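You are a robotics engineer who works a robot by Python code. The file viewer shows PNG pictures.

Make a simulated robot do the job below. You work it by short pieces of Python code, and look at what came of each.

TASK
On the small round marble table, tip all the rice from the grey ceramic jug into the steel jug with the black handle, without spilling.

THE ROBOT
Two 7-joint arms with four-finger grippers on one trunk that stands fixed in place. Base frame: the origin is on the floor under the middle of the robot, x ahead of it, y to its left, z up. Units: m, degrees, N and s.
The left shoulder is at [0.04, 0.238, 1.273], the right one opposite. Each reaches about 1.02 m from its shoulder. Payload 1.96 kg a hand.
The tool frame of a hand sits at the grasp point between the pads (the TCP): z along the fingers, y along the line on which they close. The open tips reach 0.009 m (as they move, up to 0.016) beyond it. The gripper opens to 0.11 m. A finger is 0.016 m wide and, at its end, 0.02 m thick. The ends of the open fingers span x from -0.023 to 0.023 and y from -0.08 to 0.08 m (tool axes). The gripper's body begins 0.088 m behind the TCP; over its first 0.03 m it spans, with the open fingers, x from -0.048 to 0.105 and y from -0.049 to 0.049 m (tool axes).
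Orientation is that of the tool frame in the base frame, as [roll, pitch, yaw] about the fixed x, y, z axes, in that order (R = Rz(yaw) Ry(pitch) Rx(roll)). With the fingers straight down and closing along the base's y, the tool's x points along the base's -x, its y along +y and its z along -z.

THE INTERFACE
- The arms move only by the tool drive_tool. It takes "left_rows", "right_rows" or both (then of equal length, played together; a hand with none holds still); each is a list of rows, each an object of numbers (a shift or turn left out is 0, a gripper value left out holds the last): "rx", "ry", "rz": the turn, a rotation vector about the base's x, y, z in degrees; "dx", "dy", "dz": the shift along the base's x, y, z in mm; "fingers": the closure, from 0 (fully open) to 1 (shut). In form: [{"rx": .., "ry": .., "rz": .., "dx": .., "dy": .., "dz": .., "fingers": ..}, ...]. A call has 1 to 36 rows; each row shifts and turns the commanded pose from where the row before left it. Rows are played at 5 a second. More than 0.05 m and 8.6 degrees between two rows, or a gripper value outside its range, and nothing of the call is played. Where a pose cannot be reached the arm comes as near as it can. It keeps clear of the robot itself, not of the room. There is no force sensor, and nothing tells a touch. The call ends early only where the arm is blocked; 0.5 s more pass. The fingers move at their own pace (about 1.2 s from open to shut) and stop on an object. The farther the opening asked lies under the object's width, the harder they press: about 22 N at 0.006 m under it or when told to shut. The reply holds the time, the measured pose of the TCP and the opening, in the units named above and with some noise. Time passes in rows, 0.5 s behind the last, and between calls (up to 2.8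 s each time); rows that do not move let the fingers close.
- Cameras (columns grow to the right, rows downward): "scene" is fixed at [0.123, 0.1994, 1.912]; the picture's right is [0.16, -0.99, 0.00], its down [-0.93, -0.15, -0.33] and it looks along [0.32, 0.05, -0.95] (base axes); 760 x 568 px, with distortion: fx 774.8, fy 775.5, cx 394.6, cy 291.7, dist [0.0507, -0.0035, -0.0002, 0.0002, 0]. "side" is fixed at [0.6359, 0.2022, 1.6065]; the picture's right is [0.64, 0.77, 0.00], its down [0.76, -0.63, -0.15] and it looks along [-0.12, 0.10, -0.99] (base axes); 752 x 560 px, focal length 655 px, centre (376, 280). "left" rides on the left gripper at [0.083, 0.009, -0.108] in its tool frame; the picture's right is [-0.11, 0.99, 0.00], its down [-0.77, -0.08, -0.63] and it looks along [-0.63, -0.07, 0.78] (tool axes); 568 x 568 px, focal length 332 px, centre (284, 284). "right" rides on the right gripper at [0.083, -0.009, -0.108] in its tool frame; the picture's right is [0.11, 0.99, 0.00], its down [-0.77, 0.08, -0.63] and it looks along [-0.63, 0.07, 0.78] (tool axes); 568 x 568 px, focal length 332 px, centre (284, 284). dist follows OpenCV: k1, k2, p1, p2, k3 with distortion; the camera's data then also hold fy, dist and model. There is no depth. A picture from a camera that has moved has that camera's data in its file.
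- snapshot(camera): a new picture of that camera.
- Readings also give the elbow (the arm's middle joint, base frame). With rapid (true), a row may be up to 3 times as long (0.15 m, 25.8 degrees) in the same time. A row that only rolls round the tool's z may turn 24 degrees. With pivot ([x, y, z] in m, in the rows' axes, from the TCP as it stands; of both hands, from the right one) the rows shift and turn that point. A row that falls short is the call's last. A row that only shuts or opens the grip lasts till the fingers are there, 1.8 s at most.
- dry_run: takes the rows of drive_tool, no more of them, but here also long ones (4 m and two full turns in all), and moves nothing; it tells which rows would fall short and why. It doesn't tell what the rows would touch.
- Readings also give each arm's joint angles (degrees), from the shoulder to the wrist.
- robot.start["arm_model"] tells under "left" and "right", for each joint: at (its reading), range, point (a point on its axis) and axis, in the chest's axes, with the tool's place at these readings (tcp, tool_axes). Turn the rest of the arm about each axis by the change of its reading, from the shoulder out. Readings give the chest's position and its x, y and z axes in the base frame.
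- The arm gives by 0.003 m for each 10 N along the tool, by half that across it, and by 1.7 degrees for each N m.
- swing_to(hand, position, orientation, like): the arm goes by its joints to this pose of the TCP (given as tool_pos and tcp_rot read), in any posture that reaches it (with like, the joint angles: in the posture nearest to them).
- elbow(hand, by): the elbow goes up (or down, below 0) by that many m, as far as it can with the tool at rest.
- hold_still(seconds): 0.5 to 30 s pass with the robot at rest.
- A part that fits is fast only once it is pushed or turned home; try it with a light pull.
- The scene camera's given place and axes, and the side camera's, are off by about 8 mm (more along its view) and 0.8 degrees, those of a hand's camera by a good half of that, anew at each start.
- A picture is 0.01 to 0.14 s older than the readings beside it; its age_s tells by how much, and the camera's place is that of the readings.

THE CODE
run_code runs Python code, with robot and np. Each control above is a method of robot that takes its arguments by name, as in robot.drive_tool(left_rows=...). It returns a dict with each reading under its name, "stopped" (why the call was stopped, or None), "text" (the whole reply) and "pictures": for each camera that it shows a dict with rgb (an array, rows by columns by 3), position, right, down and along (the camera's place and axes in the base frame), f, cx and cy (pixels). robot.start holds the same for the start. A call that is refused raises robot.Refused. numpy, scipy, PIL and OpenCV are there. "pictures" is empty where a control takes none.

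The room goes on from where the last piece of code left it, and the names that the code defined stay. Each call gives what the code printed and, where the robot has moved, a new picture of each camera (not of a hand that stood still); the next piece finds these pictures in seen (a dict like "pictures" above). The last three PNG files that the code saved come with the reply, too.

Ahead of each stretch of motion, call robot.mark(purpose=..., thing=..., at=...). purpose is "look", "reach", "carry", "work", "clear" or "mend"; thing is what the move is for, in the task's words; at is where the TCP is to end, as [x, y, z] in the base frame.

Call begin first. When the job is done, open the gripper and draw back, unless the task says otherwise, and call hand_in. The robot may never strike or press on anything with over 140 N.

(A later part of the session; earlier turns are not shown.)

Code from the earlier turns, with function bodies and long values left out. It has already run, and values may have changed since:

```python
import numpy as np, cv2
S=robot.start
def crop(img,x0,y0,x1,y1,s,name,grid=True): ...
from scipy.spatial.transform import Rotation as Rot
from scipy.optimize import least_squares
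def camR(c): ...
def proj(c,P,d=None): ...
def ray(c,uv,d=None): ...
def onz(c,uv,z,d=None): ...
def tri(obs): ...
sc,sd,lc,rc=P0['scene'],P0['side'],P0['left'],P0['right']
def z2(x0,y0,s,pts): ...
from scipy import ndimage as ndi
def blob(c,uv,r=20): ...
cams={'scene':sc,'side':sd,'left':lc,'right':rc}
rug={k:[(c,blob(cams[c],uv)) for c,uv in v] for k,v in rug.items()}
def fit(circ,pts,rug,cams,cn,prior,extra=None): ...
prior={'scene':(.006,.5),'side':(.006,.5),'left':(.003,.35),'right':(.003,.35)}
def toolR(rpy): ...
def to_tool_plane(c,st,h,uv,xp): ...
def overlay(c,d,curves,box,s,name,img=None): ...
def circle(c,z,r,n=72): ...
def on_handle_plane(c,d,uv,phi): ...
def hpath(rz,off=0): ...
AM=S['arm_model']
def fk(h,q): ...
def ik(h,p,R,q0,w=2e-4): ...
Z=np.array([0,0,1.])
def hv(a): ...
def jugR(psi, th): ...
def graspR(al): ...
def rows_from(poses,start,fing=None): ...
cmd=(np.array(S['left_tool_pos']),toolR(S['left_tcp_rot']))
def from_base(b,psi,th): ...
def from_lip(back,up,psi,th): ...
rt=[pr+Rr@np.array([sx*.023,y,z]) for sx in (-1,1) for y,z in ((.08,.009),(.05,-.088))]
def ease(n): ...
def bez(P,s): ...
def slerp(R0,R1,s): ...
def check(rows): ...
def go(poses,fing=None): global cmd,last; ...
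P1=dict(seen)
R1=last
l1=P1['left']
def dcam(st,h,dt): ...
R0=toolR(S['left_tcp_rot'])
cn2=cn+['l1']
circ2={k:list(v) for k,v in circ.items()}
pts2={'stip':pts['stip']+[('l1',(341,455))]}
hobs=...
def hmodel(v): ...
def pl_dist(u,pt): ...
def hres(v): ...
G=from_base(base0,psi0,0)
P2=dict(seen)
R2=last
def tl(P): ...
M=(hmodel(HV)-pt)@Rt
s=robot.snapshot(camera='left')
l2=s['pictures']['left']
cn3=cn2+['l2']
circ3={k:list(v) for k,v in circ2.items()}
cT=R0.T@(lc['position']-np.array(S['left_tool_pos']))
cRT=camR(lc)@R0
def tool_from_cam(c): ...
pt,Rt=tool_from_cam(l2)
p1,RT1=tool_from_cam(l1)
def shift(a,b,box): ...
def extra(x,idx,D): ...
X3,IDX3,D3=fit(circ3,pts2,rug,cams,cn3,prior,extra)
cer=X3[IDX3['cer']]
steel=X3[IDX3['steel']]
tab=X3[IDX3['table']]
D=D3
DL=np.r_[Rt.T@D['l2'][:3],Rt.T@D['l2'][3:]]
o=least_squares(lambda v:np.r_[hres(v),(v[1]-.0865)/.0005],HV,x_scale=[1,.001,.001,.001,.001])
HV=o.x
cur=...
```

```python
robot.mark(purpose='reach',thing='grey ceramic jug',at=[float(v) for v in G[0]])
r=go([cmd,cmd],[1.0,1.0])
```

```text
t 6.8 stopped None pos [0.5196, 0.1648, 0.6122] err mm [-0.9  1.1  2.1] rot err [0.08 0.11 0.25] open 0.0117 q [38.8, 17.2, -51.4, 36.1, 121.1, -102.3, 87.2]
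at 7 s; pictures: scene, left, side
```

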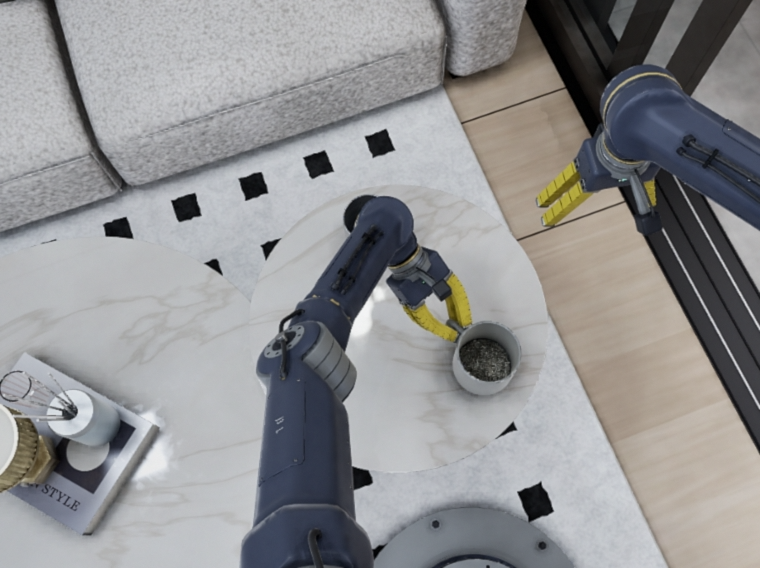

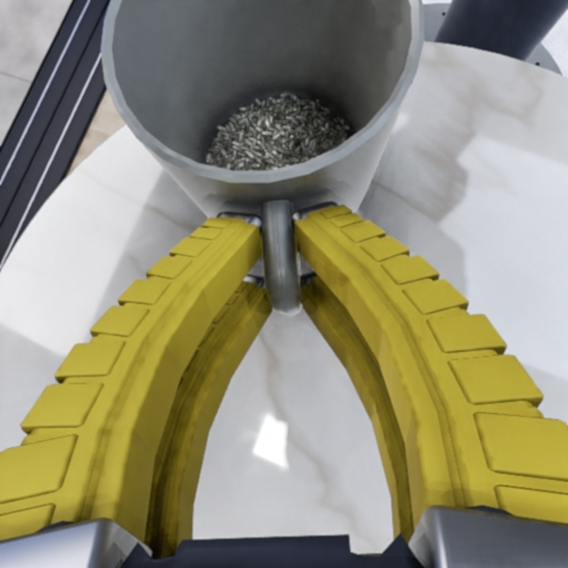

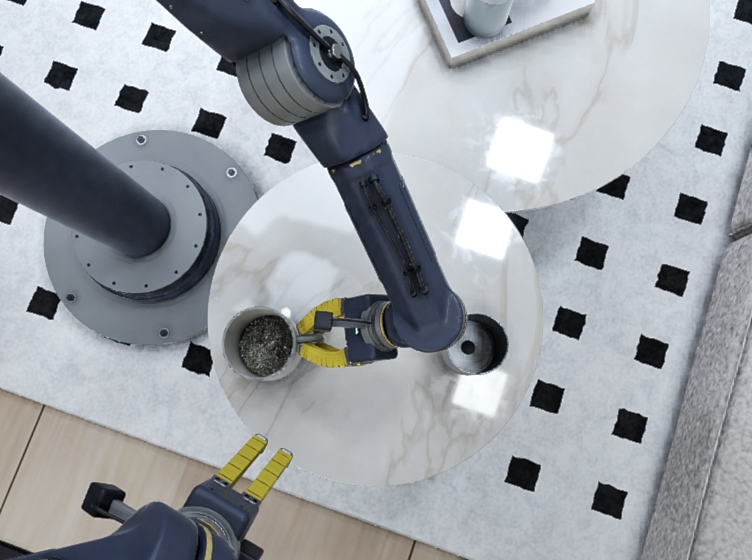

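```python
P3=dict(seen); R3=last; l3=P3['left']
robot.mark(purpose='carry',thing='grey ceramic jug',at=[0.76,0.42,0.81])
c0=cmd
r=go([(c0[0]+Z*0.03*s,c0[1]) for s in ease(6)])
```

```text
t 8.3 stopped None pos [0.5195, 0.1628, 0.6408] err mm [-1.  -0.9  0.7] rot err [0.04 0.06 0.33] open 0.0117 q [37.9, 21.0, -51.9, 46.4, 122.7, -103.3, 94.6]
at 8 s; pictures: scene, left, side
```

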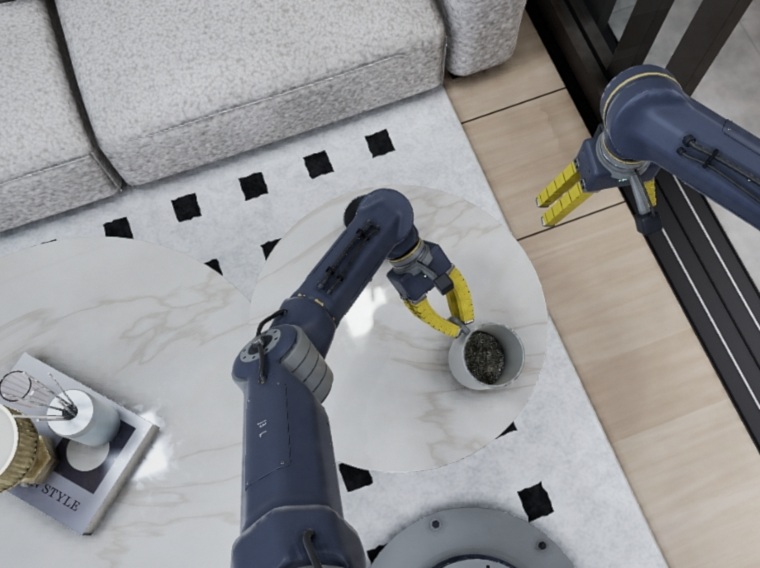

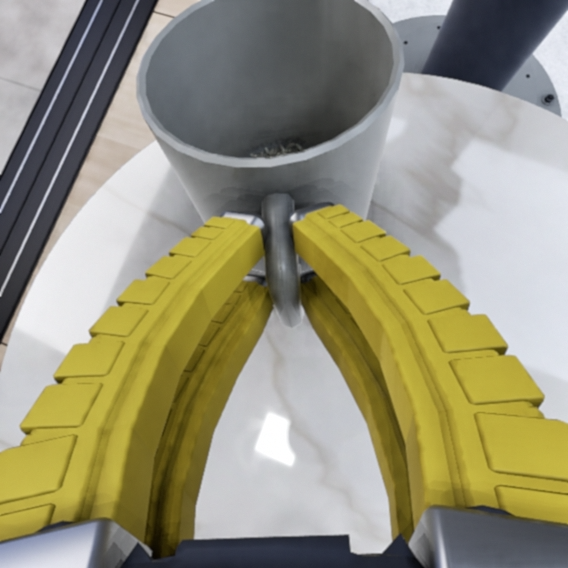

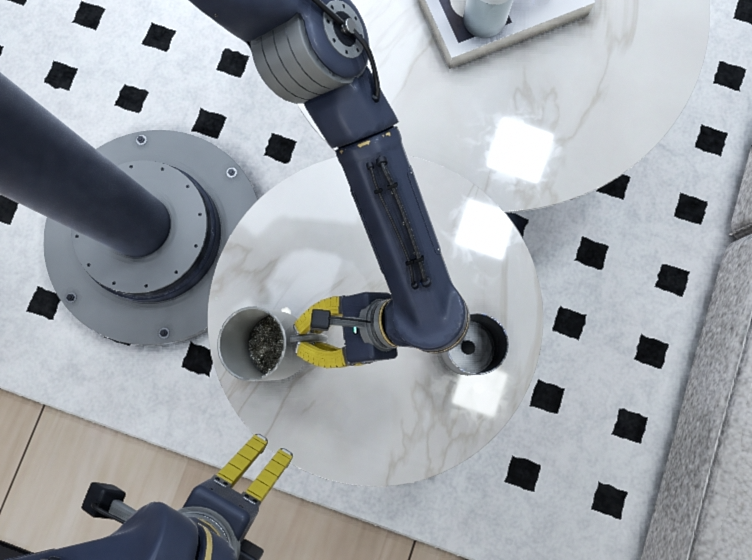

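```python
P4=dict(seen); R4=last; l4=P4['left']
crop(l4['rgb'],110,0,430,350,3,'a.png'); crop(P4['side']['rgb'],205,285,355,395,7,'b.png'); crop(P4['scene']['rgb'],410,280,540,400,8,'c.png')
print(tool_from_cam(l4)[0],tool_from_cam(l3)[0])
```

```text
[0.51986982 0.16269082 0.6394677 ] [0.519387   0.16244796 0.61067837]
at 8 s; pictures: a.png, b.png, c.png
```

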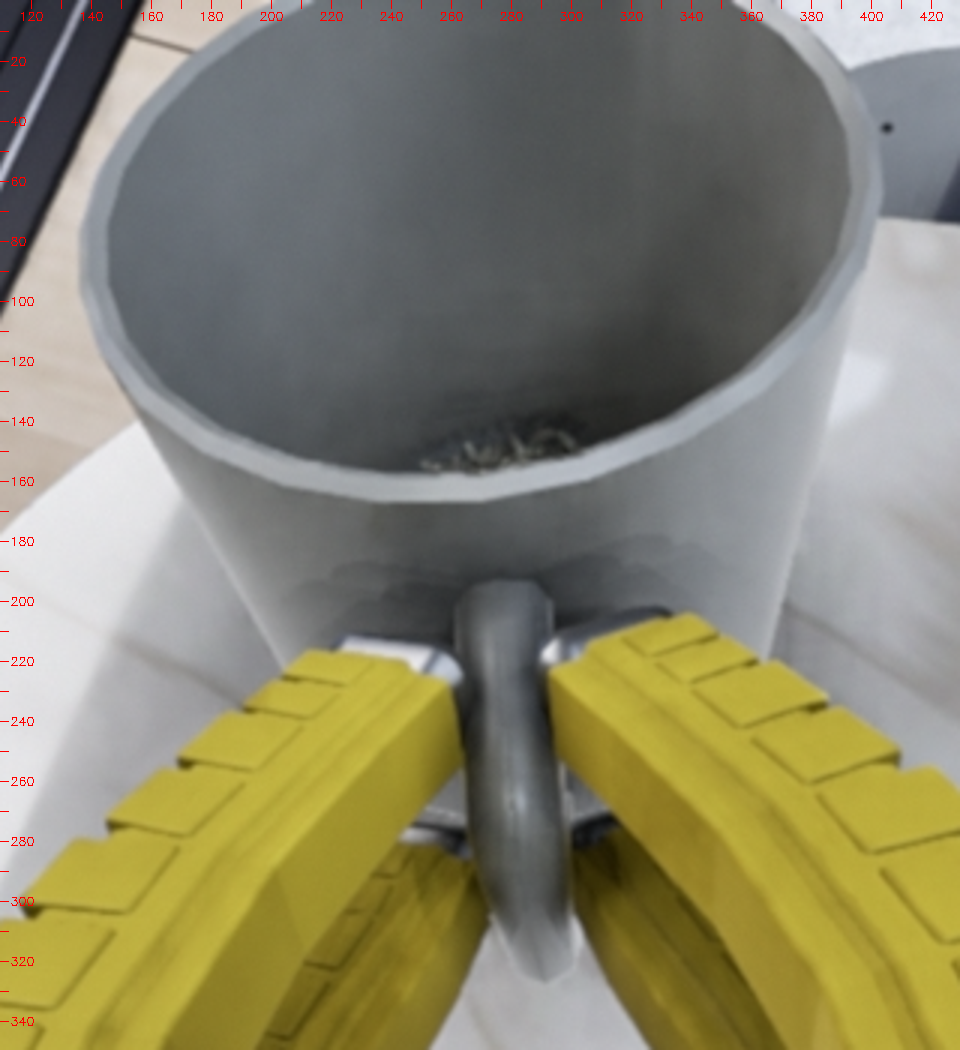

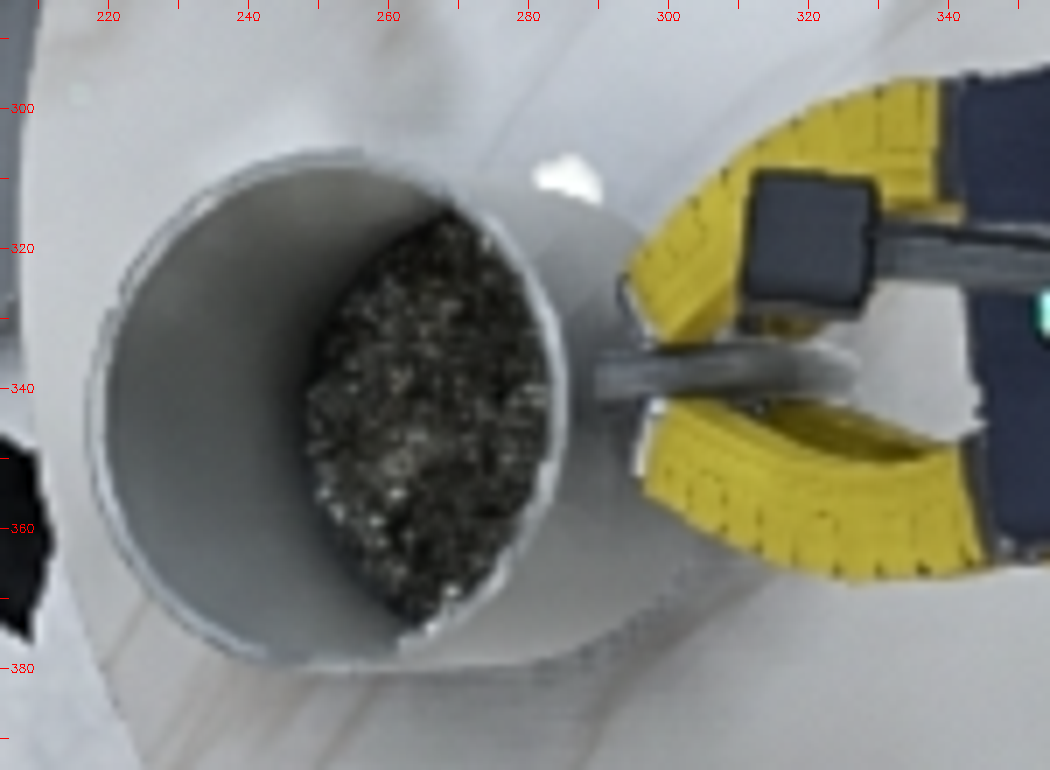

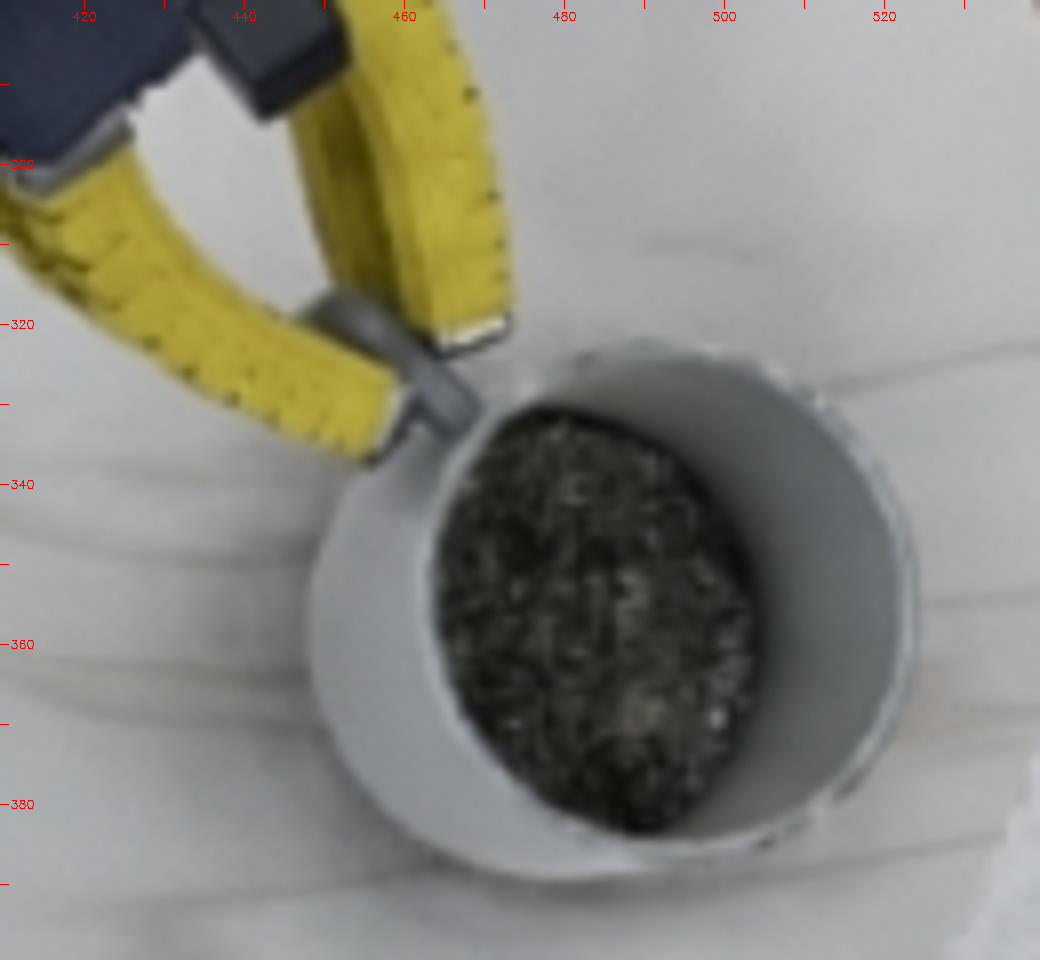

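```python
HJ=cer[2]-tab[2]; RJ=cer[3]
def dl(c): R=tool_from_cam(c)[1]; return np.r_[R@DL[:3],R@DL[3:]]
def fit_rim(obs,c0,n0,R=None):
    R=R or RJ
    def res(x):
        n=Rot.from_rotvec([x[3],x[4],x[5]]).apply(n0); r=[]
        for c,d,uv in obs:
            p,v=ray(c,uv,d); t=((x[:3]-p)@n)/(v@n); Q=p+t[:,None]*v
            a=np.cross(n,[.3,.5,.1]);a/=np.linalg.norm(a);b=np.cross(n,a);an=np.linspace(0,2*np.pi,241)
            u=proj(c,x[:3]+R*(np.cos(an)[:,None]*a+np.sin(an)[:,None]*b),d)
            sg=np.sign(np.linalg.norm(Q-x[:3],axis=1)-R)
            r+=[s*pl_dist(u,q) for s,q in zip(sg,uv)]
        return np.r_[r,(x[3:]@n0)*100]
    o=least_squares(res,np.r_[c0,0,0,0],x_scale=[.001]*3+[.01]*3)
    return o.x[:3],Rot.from_rotvec(o.x[3:]).apply(n0),np.sqrt(np.mean(o.fun**2))
obs=[(l4,dl(l4),z2(110,0,3,[(250,20),(165,85),(103,165),(80,250),(90,330),(140,412),(240,472),(370,501),(480,501),(620,472),(750,405),(835,320),(882,205),(872,115),(830,40)])),
     (P4['side'],D['side'],z2(205,285,7,[(340,149),(230,180),(135,275),(85,410),(105,530),(175,620),(270,665),(400,660),(500,595),(555,490),(568,390),(540,280),(450,182)])),
     (P4['scene'],D['scene'],z2(410,280,8,[(650,338),(530,385),(445,480),(418,590),(450,720),(530,810),(660,858),(780,840),(875,755),(920,610),(890,480),(800,380)]))]
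c,nn,e=fit_rim(obs,np.array([.47,.09,.655]),jugR(235,14)[:,2]); print(np.round(c,4),np.round(nn,3),e,'tilt',np.degrees(np.arccos(nn[2])),'az',np.degrees(np.arctan2(nn[1],nn[0]))%360)
b=c-nn*HJ; print('base centre',b,'lowest edge z',b[2]-0.05*np.sqrt(1-nn[2]**2),'table',tab[2])
pt,Rt=tool_from_cam(l4)
u=np.cross(Rt[:,1],nn);u/=np.linalg.norm(u); 
if u@hv(235)<0:u=-u
for nm,xx in (('A',.015),('B',-.015)):
    P=pt+Rt@np.array([xx,0,.005])-b; print(nm,'r',-P@u,'z',P@nn+tab[2])
```

```text
[0.4686 0.0917 0.6504] [-0.123 -0.199  0.972] 0.6875262444258006 tilt 13.547181432503356 az 238.1914763448407
base centre [0.48338521 0.11548812 0.53411278] lowest edge z 0.5224004827563211 table 0.5250621292814155
A r 0.07082753053251756 z 0.6241796178136296
B r 0.08559493322516394 z 0.5980676788947864
at 8 s; pictures: none, as the robot has not moved
```

```python
# hidden give between l3 and l4, from background features
def gray(c): return cv2.cvtColor(c['rgb'],cv2.COLOR_RGB2GRAY)
g3,g4=gray(l3),gray(l4)
def warp_plane(ca,cb,z):
    uv=np.array([[0,0],[567,0],[0,567],[567,567]],np.float32); Q=onz(ca,uv,z,dl(ca)); return cv2.getPerspectiveTransform(uv,proj(cb,Q,dl(cb)).astype(np.float32))
for z,boxes in ((tab[2],[(420,80,560,200),(235,340,345,400),(20,170,110,260)]),(0.0,[(10,10,90,120)])):
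    w=cv2.warpPerspective(l3['rgb'],warp_plane(l3,l4,z),(568,568))
    for bx in boxes:
        try: print(z,bx,np.round(shift(w,l4['rgb'],bx),2))
        except Exception as ex: print(bx,'fail')
# open finger geometry, left hand, with calibrated camera
def tool_plane2(c,uv,xp):
    p,R=tool_from_cam(c); o,v=ray(c,uv,dl(c)); o=R.T@(o-p); v=v@R; t=(xp-o[0])/v[:,0]; return np.round((o+t[:,None]*v)[:,1:]*1000,1).tolist()
crop(lc['rgb'],0,215,200,568,3,'a.png'); crop(lc['rgb'],390,180,568,568,3,'b.png')
print(tool_plane2(l3,[(258,225),(298,222),(215,290),(352,285),(175,350),(385,350),(150,430),(415,430)],.023))
```

```text
0.5250621292814155 (420, 80, 560, 200) [ 1.38 -0.97]
0.5250621292814155 (235, 340, 345, 400) [-2.79  4.1 ]
0.5250621292814155 (20, 170, 110, 260) [1.91 1.09]
0.0 (10, 10, 90, 120) [0.22 1.53]
[[-4.3, 1.5], [10.3, 1.1], [-14.5, -34.1], [23.8, -36.5], [-20.6, -55.3], [27.3, -59.3], [-20.4, -74.8], [28.3, -77.2]]
at 8 s; pictures: a.png, b.png
```

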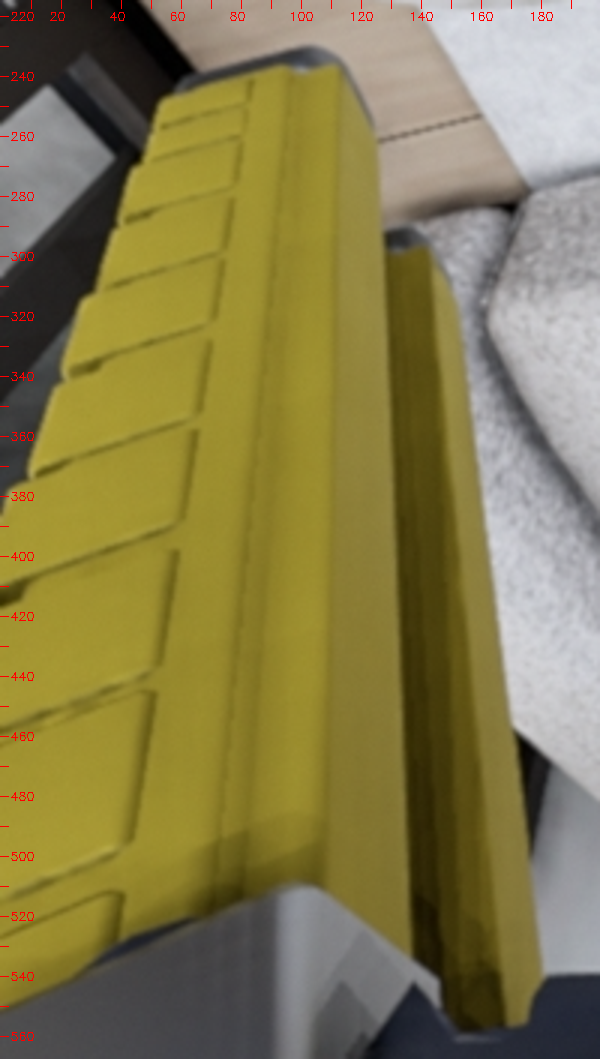

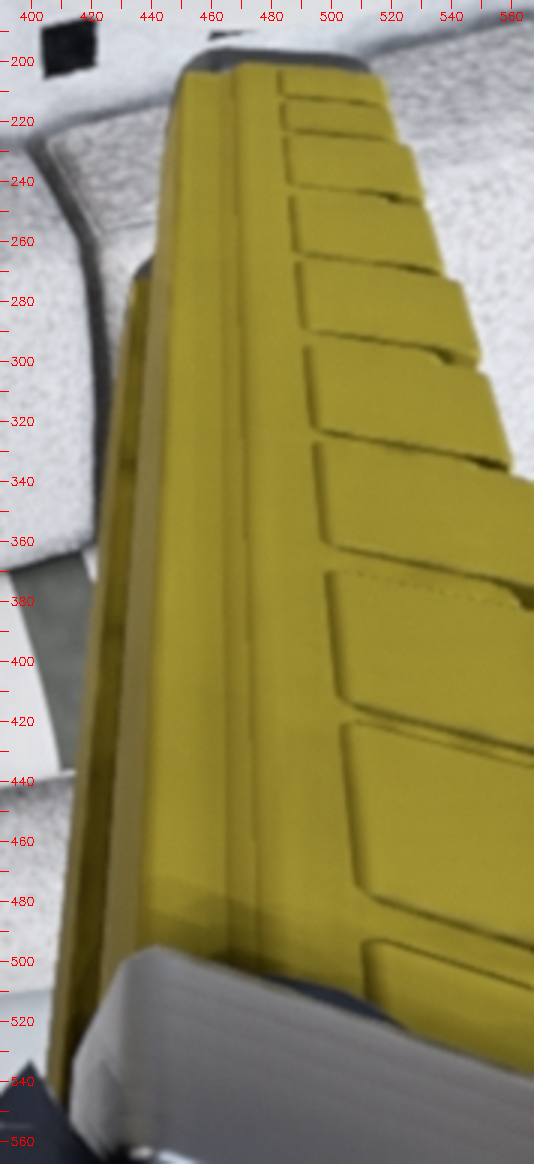

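```python
print(tool_plane2(lc,[(112,238),(111,350),(108,490)],.023),tool_plane2(lc,[(450,204),(444,330),(436,470)],.023))
print(tool_plane2(lc,[(126,268),(131,400),(136,520)],.007),tool_plane2(lc,[(443,240),(433,380),(424,500)],.007))
def bodyR(az,pitch=0):  # tool z along az, camera (tool x) up
    z=hv(az)*np.cos(np.radians(pitch))-Z*np.sin(np.radians(pitch)); y=hv(az-90); return np.c_[np.cross(y,z),y,z]
rng=np.random.default_rng(0)
def sols(h,p,R,n=25):
    lo,hi=np.array(AM[h]['range']).T; out=[]
    for i in range(n):
        q,er=ik(h,p,R,lo+(hi-lo)*rng.random(7),1e-5)
        if er<2e-3: out.append(q)
    return out
q0=np.array(last['left_joint angles'])
for az in (-40,-20,0,20,40):
    p=np.array([cer[0],cer[1],.585]); R=bodyR(az)
    q,er=ik('left',p,R,q0); P=fk('left',q)[2]
    print(az,np.round(q),round(er,3),'elb',np.round(P[3],2),'wr',np.round(P[5],2),round(np.linalg.norm(P[5]-P[1]),3))
    for s_ in sorted(sols('left',p,R,10),key=lambda a:a[2])[:10]: print('     ',np.round(s_),np.round(fk('left',s_)[2][3],2))
```

```text
[[-59.8, 1.6], [-36.8, -54.0], [-24.3, -84.9]] [[65.0, 4.3], [41.5, -54.7], [29.6, -83.9]]
[[-62.1, 4.5], [-36.9, -57.6], [-25.8, -84.7]] [[66.1, 5.6], [41.2, -56.8], [30.6, -83.0]]
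-40 [ -2.  -0.   2.  53. 143. -64.  56.] 0.0 elb [0.06 0.24 0.83] wr [0.3  0.24 0.59] 0.735
      [  40.   13. -147.   53.   78.  100.  134.] [0.3  0.32 0.92]
      [  16.   23.  -79.   53. -115.  -62.    8.] [0.17 0.38 0.87]
      [  6.  19. -51.  53.   1.  53. 172.] [0.11 0.36 0.85]
      [  -1.   -7.   19.   53.  -94.   74. -157.] [0.07 0.19 0.83]
      [  12.  -21.   68.   53. -150.  105. -172.] [0.14 0.11 0.86]
      [ 40. -12. 147.  53. 125. 131. 142.] [0.3  0.16 0.92]
      [ 40. -12. 147.  53. 125. 131. 142.] [0.3  0.16 0.92]
-20 [ -6. -13.  16.  57. 142. -57.  43.] 0.0 elb [0.03 0.15 0.84] wr [0.26 0.18 0.59] 0.725
      [  23.   19. -103.   57.   70.   84.  123.] [0.2  0.35 0.88]
      [  22.   19. -101.   57.   68.   83.  124.] [0.2  0.35 0.87]
      [ 19.  20. -93.  57. -72. -78. -11.] [0.18 0.36 0.87]
      [  -5.    4.  -22.   57. -164.  -46.   11.] [0.03 0.26 0.83]
      [  -7.   -8.    5.   57.  -52.   52. -172.] [0.02 0.18 0.83]
      [  0. -23.  45.  57. 119. -75.  56.] [0.07 0.09 0.86]
      [  0. -23.  45.  57. 119. -75.  56.] [0.07 0.09 0.86]
0 [ -5. -23.  27.  54. 155. -57.  23.] 0.0 elb [0.04 0.08 0.86] wr [0.25 0.1  0.59] 0.732
      [  -5.   -2.  -24.   54. -131.  -55.  -14.] [0.03 0.21 0.83]
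      [  -7.   -7.  -11.   54. -152.  -51.   -5.] [0.02 0.18 0.83]
      [  -7.   -9.   -6.   54. -160.  -51.   -2.] [0.02 0.16 0.84]
      [  -7.  -11.   -3.   54. -164.  -50.    0.] [0.02 0.15 0.84]
20 [  2.  -5. -40.  44.  45.  82. 111.] 0.001 elb [0.09 0.18 0.84] wr [0.26 0.02 0.59] 0.755
      [ 12.   2. -74.  44.  70. 102. 102.] [0.14 0.22 0.84]
      [  6.  -1. -55.  44. -70. -91. -20.] [0.11 0.2  0.84]
      [ -2. -21.   9.  44.  -7.  65. 136.] [0.06 0.09 0.86]
40 [ 19. -18. -71.   9.  79. 111. 110.] 0.004 elb [0.19 0.08 0.89] wr [ 0.3  -0.05  0.59] 0.789
at 8 s; pictures: none, as the robot has not moved
```

```python
def pour_pose(az,gam,th,back,up,tJ,Rt_J):
    psi=az+gam; Rj=Rot.from_rotvec(hv(psi+90)*np.radians(th)).as_matrix()
    L=np.array([steel[0],steel[1],steel[2]+up])-hv(psi)*back
    lip=hv(psi)*0.052+Z*HJ
    return L+Rj@(tJ-lip),Rj@bodyR(az,Rt_J)
jc=np.array([0.485,0.113,tab[2]])
for nm,qs in (('B',[5,10,-50,54,-100,-65,-15]),('C',[5,10,-50,54,30,65,150])):
  for azg,azp,gam in ((2,2,-80),(2,20,-80),(2,-10,-80),(2,10,85)):
    print(nm,azg,azp,gam)
    R=bodyR(azg,3); g=jc+Z*.063
    seq=[(g-hv(azg)*.09+Z*.15,R),(g-hv(azg)*.06+Z*.01,R),(g,R),(g+Z*.14+[.03,.08,0],R)]
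    seq+=[pour_pose(azp,gam,th,b,u,Z*.063,3) for th,b,u in ((30,0,.12),(70,.015,.045),(100,.015,.03),(135,.01,.02))]
    q=np.array(qs,float)
    for p,R in seq:
        q,er=ik('left',p,R,q); P=fk('left',q)[2]
        print('   ',np.round(p,2),np.round(q),round(er,3),'elb',np.round(P[3],2),'wr',np.round(P[5],2),round(np.linalg.norm(P[5]-P[1]),3))
```

```text
B 2 2 -80
    [0.4  0.11 0.74] [-14.  19. -49. 101. -77. -63. -60.] 0.0 elb [-0.04  0.36  0.85] wr [0.17 0.1  0.75] 0.556
    [0.43 0.11 0.6 ] [ -4.  12. -53.  67. -87. -69. -31.] 0.0 elb [0.03 0.31 0.84] wr [0.2  0.1  0.61] 0.695
    [0.48 0.11 0.59] [  3.  10. -53.  58. -87. -67. -28.] 0.0 elb [0.08 0.29 0.83] wr [0.26 0.11 0.6 ] 0.72
    [0.52 0.19 0.73] [  0.  27. -50.  94. -66. -59. -55.] 0.0 elb [0.06 0.42 0.87] wr [0.29 0.19 0.74] 0.59
    [0.67 0.42 0.74] [ 18.  42. -52.  76. -60. -43. -71.] 0.0 elb [0.17 0.51 0.95] wr [0.44 0.4  0.77] 0.664
    [0.66 0.43 0.72] [  22.   41.  -60.   74.  -47.  -52. -112.] 0.0 elb [0.19 0.51 0.96] wr [0.44 0.38 0.76] 0.671
    [0.67 0.4  0.73] [  26.   40.  -65.   77.  -35.  -64. -144.] 0.0 elb [0.21 0.5  0.96] wr [0.45 0.34 0.77] 0.659
    [0.68 0.36 0.74] [  32.   34.  -75.   74.  -28.  -80. -172.] 0.0 elb [0.25 0.46 0.95] wr [0.47 0.28 0.76] 0.67
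B 2 20 -80
    [0.4  0.11 0.74] [-14.  19. -49. 101. -77. -63. -60.] 0.0 elb [-0.04  0.36  0.85] wr [0.17 0.1  0.75] 0.556
    [0.43 0.11 0.6 ] [ -4.  12. -53.  67. -87. -69. -31.] 0.0 elb [0.03 0.31 0.84] wr [0.2  0.1  0.61] 0.695
    [0.48 0.11 0.59] [  3.  10. -53.  58. -87. -67. -28.] 0.0 elb [0.08 0.29 0.83] wr [0.26 0.11 0.6 ] 0.72
    [0.52 0.19 0.73] [  0.  27. -50.  94. -66. -59. -55.] 0.0 elb [0.06 0.42 0.87] wr [0.29 0.19 0.74] 0.59
    [0.64 0.41 0.74] [ 14.  33. -44.  80. -43. -62. -84.] 0.0 elb [0.16 0.46 0.91] wr [0.44 0.32 0.77] 0.647
    [0.64 0.42 0.72] [  18.   34.  -51.   77.  -32.  -72. -119.] 0.0 elb [0.18 0.46 0.92] wr [0.44 0.31 0.76] 0.658
    [0.65 0.4  0.73] [  22.   31.  -56.   77.  -25.  -84. -147.] 0.0 elb [0.21 0.44 0.92] wr [0.47 0.27 0.77] 0.66
    [0.67 0.36 0.74] [  30.   25.  -67.   68.  -17.  -97. -172.] 0.0 elb [0.26 0.4  0.92] wr [0.5  0.21 0.76] 0.69
B 2 -10 -80
    [0.4  0.11 0.74] [-14.  19. -49. 101. -77. -63. -60.] 0.0 elb [-0.04  0.36  0.85] wr [0.17 0.1  0.75] 0.556
    [0.43 0.11 0.6 ] [ -4.  12. -53.  67. -87. -69. -31.] 0.0 elb [0.03 0.31 0.84] wr [0.2  0.1  0.61] 0.695
    [0.48 0.11 0.59] [  3.  10. -53.  58. -87. -67. -28.] 0.0 elb [0.08 0.29 0.83] wr [0.26 0.11 0.6 ] 0.72
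    [0.52 0.19 0.73] [  0.  27. -50.  94. -66. -59. -55.] 0.0 elb [0.06 0.42 0.87] wr [0.29 0.19 0.74] 0.59
    [0.68 0.42 0.74] [ 25.  45. -61.  69. -83. -35. -48.] 0.0 elb [0.2  0.53 0.98] wr [0.46 0.45 0.77] 0.687
    [0.68 0.43 0.72] [ 26.  44. -65.  68. -67. -40. -97.] 0.0 elb [0.21 0.52 0.97] wr [0.46 0.43 0.76] 0.691
    [0.68 0.41 0.73] [  29.   43.  -70.   74.  -50.  -50. -137.] 0.0 elb [0.22 0.52 0.98] wr [0.46 0.39 0.77] 0.671
    [0.68 0.36 0.74] [  30.   38.  -74.   75.  -42.  -65. -171.] 0.0 elb [0.24 0.49 0.96] wr [0.46 0.32 0.76] 0.668
B 2 10 85
    [0.4  0.11 0.74] [-14.  19. -49. 101. -77. -63. -60.] 0.0 elb [-0.04  0.36  0.85] wr [0.17 0.1  0.75] 0.556
    [0.43 0.11 0.6 ] [ -4.  12. -53.  67. -87. -69. -31.] 0.0 elb [0.03 0.31 0.84] wr [0.2  0.1  0.61] 0.695
    [0.48 0.11 0.59] [  3.  10. -53.  58. -87. -67. -28.] 0.0 elb [0.08 0.29 0.83] wr [0.26 0.11 0.6 ] 0.72
    [0.52 0.19 0.73] [  0.  27. -50.  94. -66. -59. -55.] 0.0 elb [0.06 0.42 0.87] wr [0.29 0.19 0.74] 0.59
    [0.69 0.27 0.74] [ 15.  23. -41.  75. -62. -45. -30.] 0.0 elb [0.18 0.39 0.88] wr [0.46 0.24 0.76] 0.666
    [0.69 0.26 0.72] [ 15.  21. -38.  71. -72. -38.  15.] 0.0 elb [0.17 0.38 0.87] wr [0.46 0.24 0.74] 0.681
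    [0.69 0.28 0.73] [ 13.  24. -36.  74. -77. -33.  47.] 0.0 elb [0.16 0.4  0.88] wr [0.46 0.28 0.75] 0.672
    [0.68 0.33 0.74] [ 14.  29. -39.  72. -87. -34.  99.] 0.0 elb [0.16 0.44 0.9 ] wr [0.45 0.33 0.74] 0.679
C 2 2 -80
    [0.4  0.11 0.74] [-29.  -5. -16. 101.  37.  24. 122.] 0.0 elb [-0.14  0.19  0.87] wr [0.17 0.1  0.75] 0.556
    [0.43 0.11 0.6 ] [-14.  -0. -23.  67.  25.  49. 132.] 0.0 elb [-0.03  0.22  0.84] wr [0.2  0.1  0.61] 0.695
    [0.48 0.11 0.59] [ -6.  -1. -23.  58.  26.  49. 134.] 0.0 elb [0.03 0.22 0.83] wr [0.26 0.11 0.6 ] 0.72
    [0.52 0.19 0.73] [-15.  -2.  -6.  94.  36.  13. 135.] 0.0 elb [-0.04  0.22  0.84] wr [0.29 0.19 0.74] 0.59
    [0.67 0.42 0.74] [  5.  16.   0.  76.  34.   2. 132.] 0.0 elb [0.11 0.36 0.85] wr [0.44 0.4  0.77] 0.664
    [0.66 0.43 0.72] [  6.   9.   9.  74.  10.  -2. 109.] 0.0 elb [0.12 0.31 0.84] wr [0.44 0.38 0.76] 0.671
    [0.67 0.4  0.73] [  7.  -0.  17.  77. -11.  -4.  90.] 0.0 elb [0.13 0.25 0.84] wr [0.45 0.34 0.77] 0.659
    [0.68 0.36 0.74] [ 12. -13.  28.  74. -35.   7.  58.] 0.0 elb [0.16 0.16 0.85] wr [0.47 0.28 0.76] 0.67
C 2 20 -80
    [0.4  0.11 0.74] [-29.  -5. -16. 101.  37.  24. 122.] 0.0 elb [-0.14  0.19  0.87] wr [0.17 0.1  0.75] 0.556
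    [0.43 0.11 0.6 ] [-14.  -0. -23.  67.  25.  49. 132.] 0.0 elb [-0.03  0.22  0.84] wr [0.2  0.1  0.61] 0.695
    [0.48 0.11 0.59] [ -6.  -1. -23.  58.  26.  49. 134.] 0.0 elb [0.03 0.22 0.83] wr [0.26 0.11 0.6 ] 0.72
    [0.52 0.19 0.73] [-15.  -2.  -6.  94.  36.  13. 135.] 0.0 elb [-0.04  0.22  0.84] wr [0.29 0.19 0.74] 0.59
    [0.64 0.41 0.74] [  7.  -8.  25.  80.  21.  -1. 120.] 0.0 elb [0.12 0.19 0.84] wr [0.44 0.32 0.77] 0.647
    [0.64 0.42 0.72] [ 11. -13.  34.  77.  -3.   0.  96.] 0.0 elb [0.15 0.15 0.85] wr [0.44 0.31 0.76] 0.658
    [0.65 0.4  0.73] [ 17. -21.  44.  77. -23.   5.  72.] 0.0 elb [0.19 0.1  0.88] wr [0.47 0.27 0.77] 0.66
    [0.67 0.36 0.74] [ 20. -23.  42.  68.   7.  21.  -3.] 0.001 elb [0.21 0.09 0.89] wr [0.5  0.21 0.76] 0.69
C 2 -10 -80
    [0.4  0.11 0.74] [-29.  -5. -16. 101.  37.  24. 122.] 0.0 elb [-0.14  0.19  0.87] wr [0.17 0.1  0.75] 0.556
    [0.43 0.11 0.6 ] [-14.  -0. -23.  67.  25.  49. 132.] 0.0 elb [-0.03  0.22  0.84] wr [0.2  0.1  0.61] 0.695
    [0.48 0.11 0.59] [ -6.  -1. -23.  58.  26.  49. 134.] 0.0 elb [0.03 0.22 0.83] wr [0.26 0.11 0.6 ] 0.72
    [0.52 0.19 0.73] [-15.  -2.  -6.  94.  36.  13. 135.] 0.0 elb [-0.04  0.22  0.84] wr [0.29 0.19 0.74] 0.59
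    [0.68 0.42 0.74] [ 11.  33. -23.  69.  34.  13. 146.] 0.0 elb [0.14 0.47 0.91] wr [0.46 0.45 0.77] 0.687
    [0.68 0.43 0.72] [  9.  24. -10.  68.  12.   6. 120.] 0.0 elb [0.13 0.42 0.88] wr [0.46 0.43 0.76] 0.691
    [0.68 0.41 0.73] [  7.  15.   0.  74.  -7.  -1. 102.] 0.0 elb [0.12 0.35 0.85] wr [0.46 0.39 0.77] 0.671
    [0.68 0.36 0.74] [  7.   2.  11.  75. -31.   4.  73.] 0.0 elb [0.13 0.26 0.84] wr [0.46 0.32 0.76] 0.668
C 2 10 85
    [0.4  0.11 0.74] [-29.  -5. -16. 101.  37.  24. 122.] 0.0 elb [-0.14  0.19  0.87] wr [0.17 0.1  0.75] 0.556
    [0.43 0.11 0.6 ] [-14.  -0. -23.  67.  25.  49. 132.] 0.0 elb [-0.03  0.22  0.84] wr [0.2  0.1  0.61] 0.695
    [0.48 0.11 0.59] [ -6.  -1. -23.  58.  26.  49. 134.] 0.0 elb [0.03 0.22 0.83] wr [0.26 0.11 0.6 ] 0.72
    [0.52 0.19 0.73] [-15.  -2.  -6.  94.  36.  13. 135.] 0.0 elb [-0.04  0.22  0.84] wr [0.29 0.19 0.74] 0.59
    [0.69 0.27 0.74] [  7.  -2.   4.  75.  54.   6. 151.] 0.0 elb [0.13 0.22 0.84] wr [0.46 0.24 0.76] 0.666
    [0.69 0.26 0.72] [ 13.  19. -34.  72.  90.  34. 172.] 0.034 elb [0.16 0.36 0.87] wr [0.46 0.24 0.74] 0.678
    [0.69 0.28 0.73] [  7.  -3.  11.  74. 119. -12. 162.] 0.0 elb [0.13 0.22 0.84] wr [0.46 0.28 0.75] 0.672
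    [0.68 0.33 0.74] [  7.   7.   4.  72. 156. -13. 172.] 0.0 elb [0.13 0.3  0.84] wr [0.45 0.33 0.74] 0.679
at 8 s; pictures: none, as the robot has not moved
```

```python
def hand_pts(p,R,op=.11):
    T=[[sx*.023,sy*(op/2+.025),.012] for sx in(-1,1) for sy in(-1,1)]+[[x,y,z] for x in(-.048,.048) for y in(-.049,.049) for z in(-.088,-.14)]+[[.105,0,-.088],[.105,0,-.125]]
    return p+np.array(T)@R.T
qa,_=ik('left',np.array([.55,.23,.78]),G[1],q0)
for pe in ([.41,.10,.77],[.43,.16,.78]):
  qb,er=ik('left',np.array(pe),bodyR(15,12),np.array([0,15,-55,95,-70,-70,-50.]))
  print(np.round(qa),np.round(qb),er)
  for s in np.linspace(0,1,11):
    p,R,P=fk('left',qa+(qb-qa)*s); Hh=hand_pts(p,R)
    print('  ',np.round(p,2),'z axis',np.round(R[:,2],2),'low',round(Hh[:,2].min(),3),'elb',np.round(P[3],2),'wr',np.round(P[5],2),'to right',round(min(np.linalg.norm(Hh-t,axis=1).min() for t in rt),2))
print('lamp etc',onz(sc,[(15,380),(10,450)],.7,D['scene']))
```

```text
[  45.   34.  -55.   64.  138. -112.  110.] [-10.  13. -51. 108. -53. -81. -74.] 8.049150944505244e-05
   [0.55 0.23 0.78] z axis [-0.42 -0.6  -0.68] low 0.755 elb [0.32 0.47 1.02] wr [0.65 0.37 0.94] to right 0.15
   [0.52 0.23 0.71] z axis [-0.4  -0.4  -0.82] low 0.673 elb [0.3  0.45 0.99] wr [0.61 0.32 0.89] to right 0.17
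   [0.5  0.23 0.65] z axis [-0.33 -0.2  -0.92] low 0.616 elb [0.28 0.44 0.96] wr [0.57 0.28 0.86] to right 0.2
   [0.48 0.23 0.6 ] z axis [-0.2  -0.03 -0.98] low 0.582 elb [0.25 0.42 0.93] wr [0.53 0.24 0.83] to right 0.21
   [0.47 0.22 0.58] z axis [-0.02  0.11 -0.99] low 0.559 elb [0.22 0.41 0.9 ] wr [0.48 0.2  0.81] to right 0.23
   [0.47 0.21 0.57] z axis [ 0.18  0.2  -0.96] low 0.537 elb [0.18 0.39 0.88] wr [0.43 0.17 0.79] to right 0.23
   [0.47 0.19 0.58] z axis [ 0.39  0.25 -0.89] low 0.532 elb [0.15 0.38 0.87] wr [0.38 0.13 0.78] to right 0.23
   [0.46 0.17 0.61] z axis [ 0.58  0.26 -0.77] low 0.549 elb [0.11 0.36 0.85] wr [0.33 0.11 0.78] to right 0.24
   [0.45 0.14 0.65] z axis [ 0.75  0.26 -0.61] low 0.59 elb [0.07 0.35 0.84] wr [0.28 0.08 0.79] to right 0.23
   [0.43 0.12 0.7 ] z axis [ 0.87  0.26 -0.42] low 0.657 elb [0.03 0.33 0.84] wr [0.24 0.06 0.8 ] to right 0.19
   [0.41 0.1  0.77] z axis [ 0.94  0.25 -0.21] low 0.741 elb [-0.02  0.31  0.84] wr [0.19 0.04 0.82] to right 0.19
[  45.   34.  -55.   64.  138. -112.  110.] [ -9.  20. -49. 113. -47. -80. -74.] 9.624422713806775e-05
   [0.55 0.23 0.78] z axis [-0.42 -0.6  -0.68] low 0.755 elb [0.32 0.47 1.02] wr [0.65 0.37 0.94] to right 0.15
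   [0.52 0.24 0.71] z axis [-0.4  -0.41 -0.82] low 0.678 elb [0.3  0.46 0.99] wr [0.61 0.33 0.9 ] to right 0.17
   [0.5  0.24 0.66] z axis [-0.32 -0.22 -0.92] low 0.624 elb [0.28 0.45 0.96] wr [0.57 0.29 0.87] to right 0.2
   [0.49 0.25 0.62] z axis [-0.19 -0.05 -0.98] low 0.594 elb [0.25 0.44 0.94] wr [0.53 0.26 0.84] to right 0.21
   [0.48 0.25 0.59] z axis [-0.01  0.09 -1.  ] low 0.574 elb [0.22 0.43 0.91] wr [0.48 0.23 0.82] to right 0.23
   [0.48 0.24 0.59] z axis [ 0.18  0.19 -0.97] low 0.553 elb [0.19 0.42 0.89] wr [0.44 0.2  0.81] to right 0.23
   [0.48 0.23 0.6 ] z axis [ 0.39  0.24 -0.89] low 0.548 elb [0.15 0.41 0.88] wr [0.39 0.17 0.8 ] to right 0.22
   [0.48 0.21 0.62] z axis [ 0.58  0.27 -0.77] low 0.564 elb [0.12 0.4  0.87] wr [0.34 0.15 0.8 ] to right 0.24
   [0.47 0.19 0.66] z axis [ 0.74  0.27 -0.61] low 0.604 elb [0.08 0.39 0.86] wr [0.3  0.13 0.8 ] to right 0.22
   [0.45 0.18 0.72] z axis [ 0.87  0.26 -0.42] low 0.669 elb [0.04 0.38 0.85] wr [0.26 0.12 0.81] to right 0.18
   [0.43 0.16 0.78] z axis [ 0.94  0.25 -0.21] low 0.751 elb [-0.    0.37  0.85] wr [0.21 0.1  0.83] to right 0.16
lamp etc [[0.2834617  0.83209891 0.7       ]
 [0.17852463 0.80314276 0.7       ]]
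at 8 s; pictures: none, as the robot has not moved
```

```python
u=hv(237.5); ax=np.cross(Z,u); tilt=13.5
E=b+0.049*(u*np.cos(np.radians(tilt))-Z*np.sin(np.radians(tilt))); E[2]=tab[2]
Bp=pt+Rt@np.array([-.015,0,.005]); c0=cmd
def dB(s): return E+Rot.from_rotvec(-ax*np.radians(tilt*s)).apply(Bp-E)-Bp
print(np.round(dB(1)*1000,1))
tot=dB(1); corr=np.array([0,0,-0.0295-tot[2]])+u*0.003
poses=[(c0[0]+dB(s)+corr*s,c0[1]) for s in ease(7)]
rows=rows_from(poses,cmd); dr=robot.dry_run(left_rows=rows)['text']; print(dr,poses[-1][0])
if 'every row' in dr:
    robot.mark(purpose='mend',thing='grey ceramic jug',at=[float(v) for v in poses[-1][0]])
    r=go(poses)
```

```text
[ 10.9  17.  -29.3]
every row is in reach [0.52977016 0.17817485 0.6106    ]
t 10.3 stopped None pos [0.5294, 0.1796, 0.6142] err mm [-0.4  1.4  3.6] rot err [-0.46  0.4   0.23] open 0.0174 q [41.0, 15.9, -50.4, 29.3, 122.1, -104.6, 83.9]
at 10 s; pictures: scene, left, side
```

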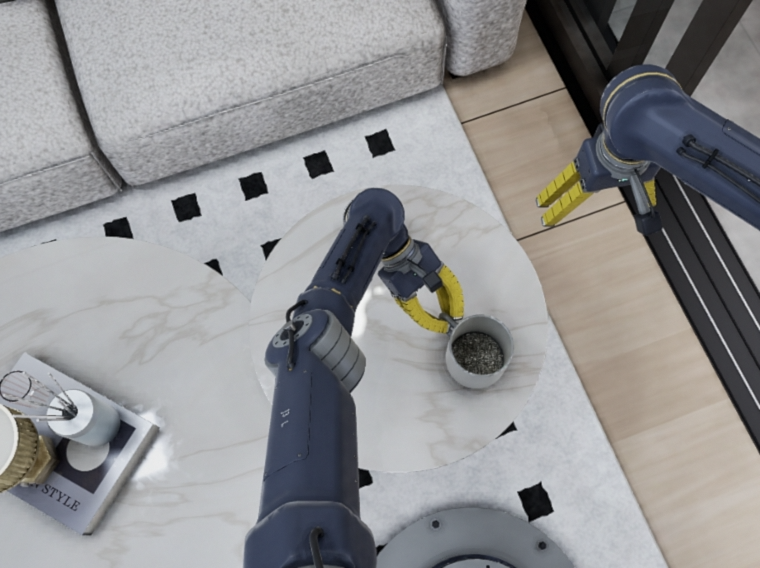

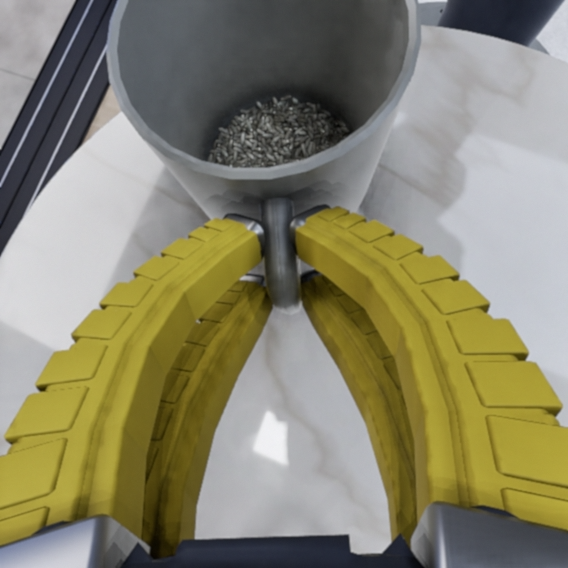

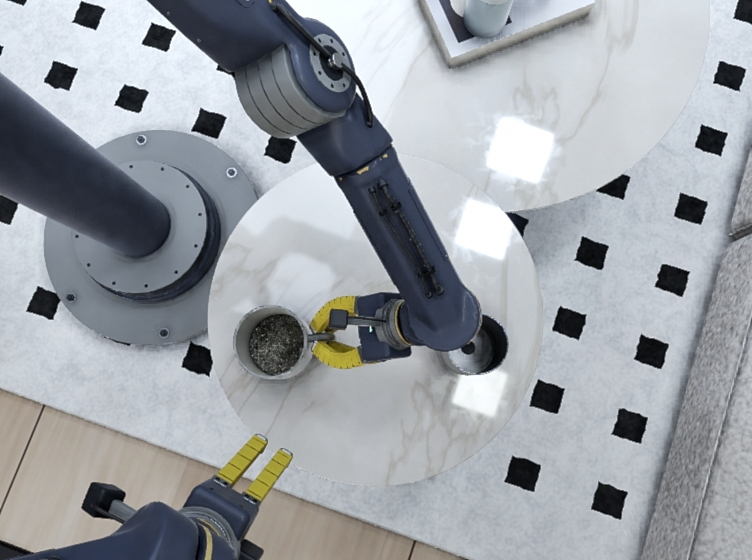

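```python
P5=dict(seen); l5=P5['left']
def edge_fit(c,d,cen,n,R,ang,span=4):
    # refine points along a projected circle by strongest radial gradient
    g=ndi.gaussian_filter(c['rgb'].astype(float).mean(2),0.7)
    a=np.cross(n,[0,1.,0]);a/=np.linalg.norm(a);a=a if a[0]>0 else -a;b_=np.cross(n,a);out=[]
    for t in np.radians(ang):
        e=np.cos(t)*a+np.sin(t)*b_; u0=proj(c,cen+R*e,d)[0]; u1=proj(c,cen+(R+.001)*e,d)[0]; dr=(u1-u0)/np.linalg.norm(u1-u0)
        s=np.linspace(-span,span,8*span+1); P=u0+s[:,None]*dr; v=ndi.map_coordinates(g,[P[:,1],P[:,0]],order=1); out.append(P[np.argmax(np.abs(np.gradient(v)))])
    return np.array(out)
crop(l5['rgb'],90,0,440,220,3,'a.png'); crop(P5['side']['rgb'],215,290,345,395,8,'b.png'); crop(P5['scene']['rgb'],425,295,535,400,8,'c.png')
```

```text
at 10 s; pictures: a.png, b.png, c.png
```

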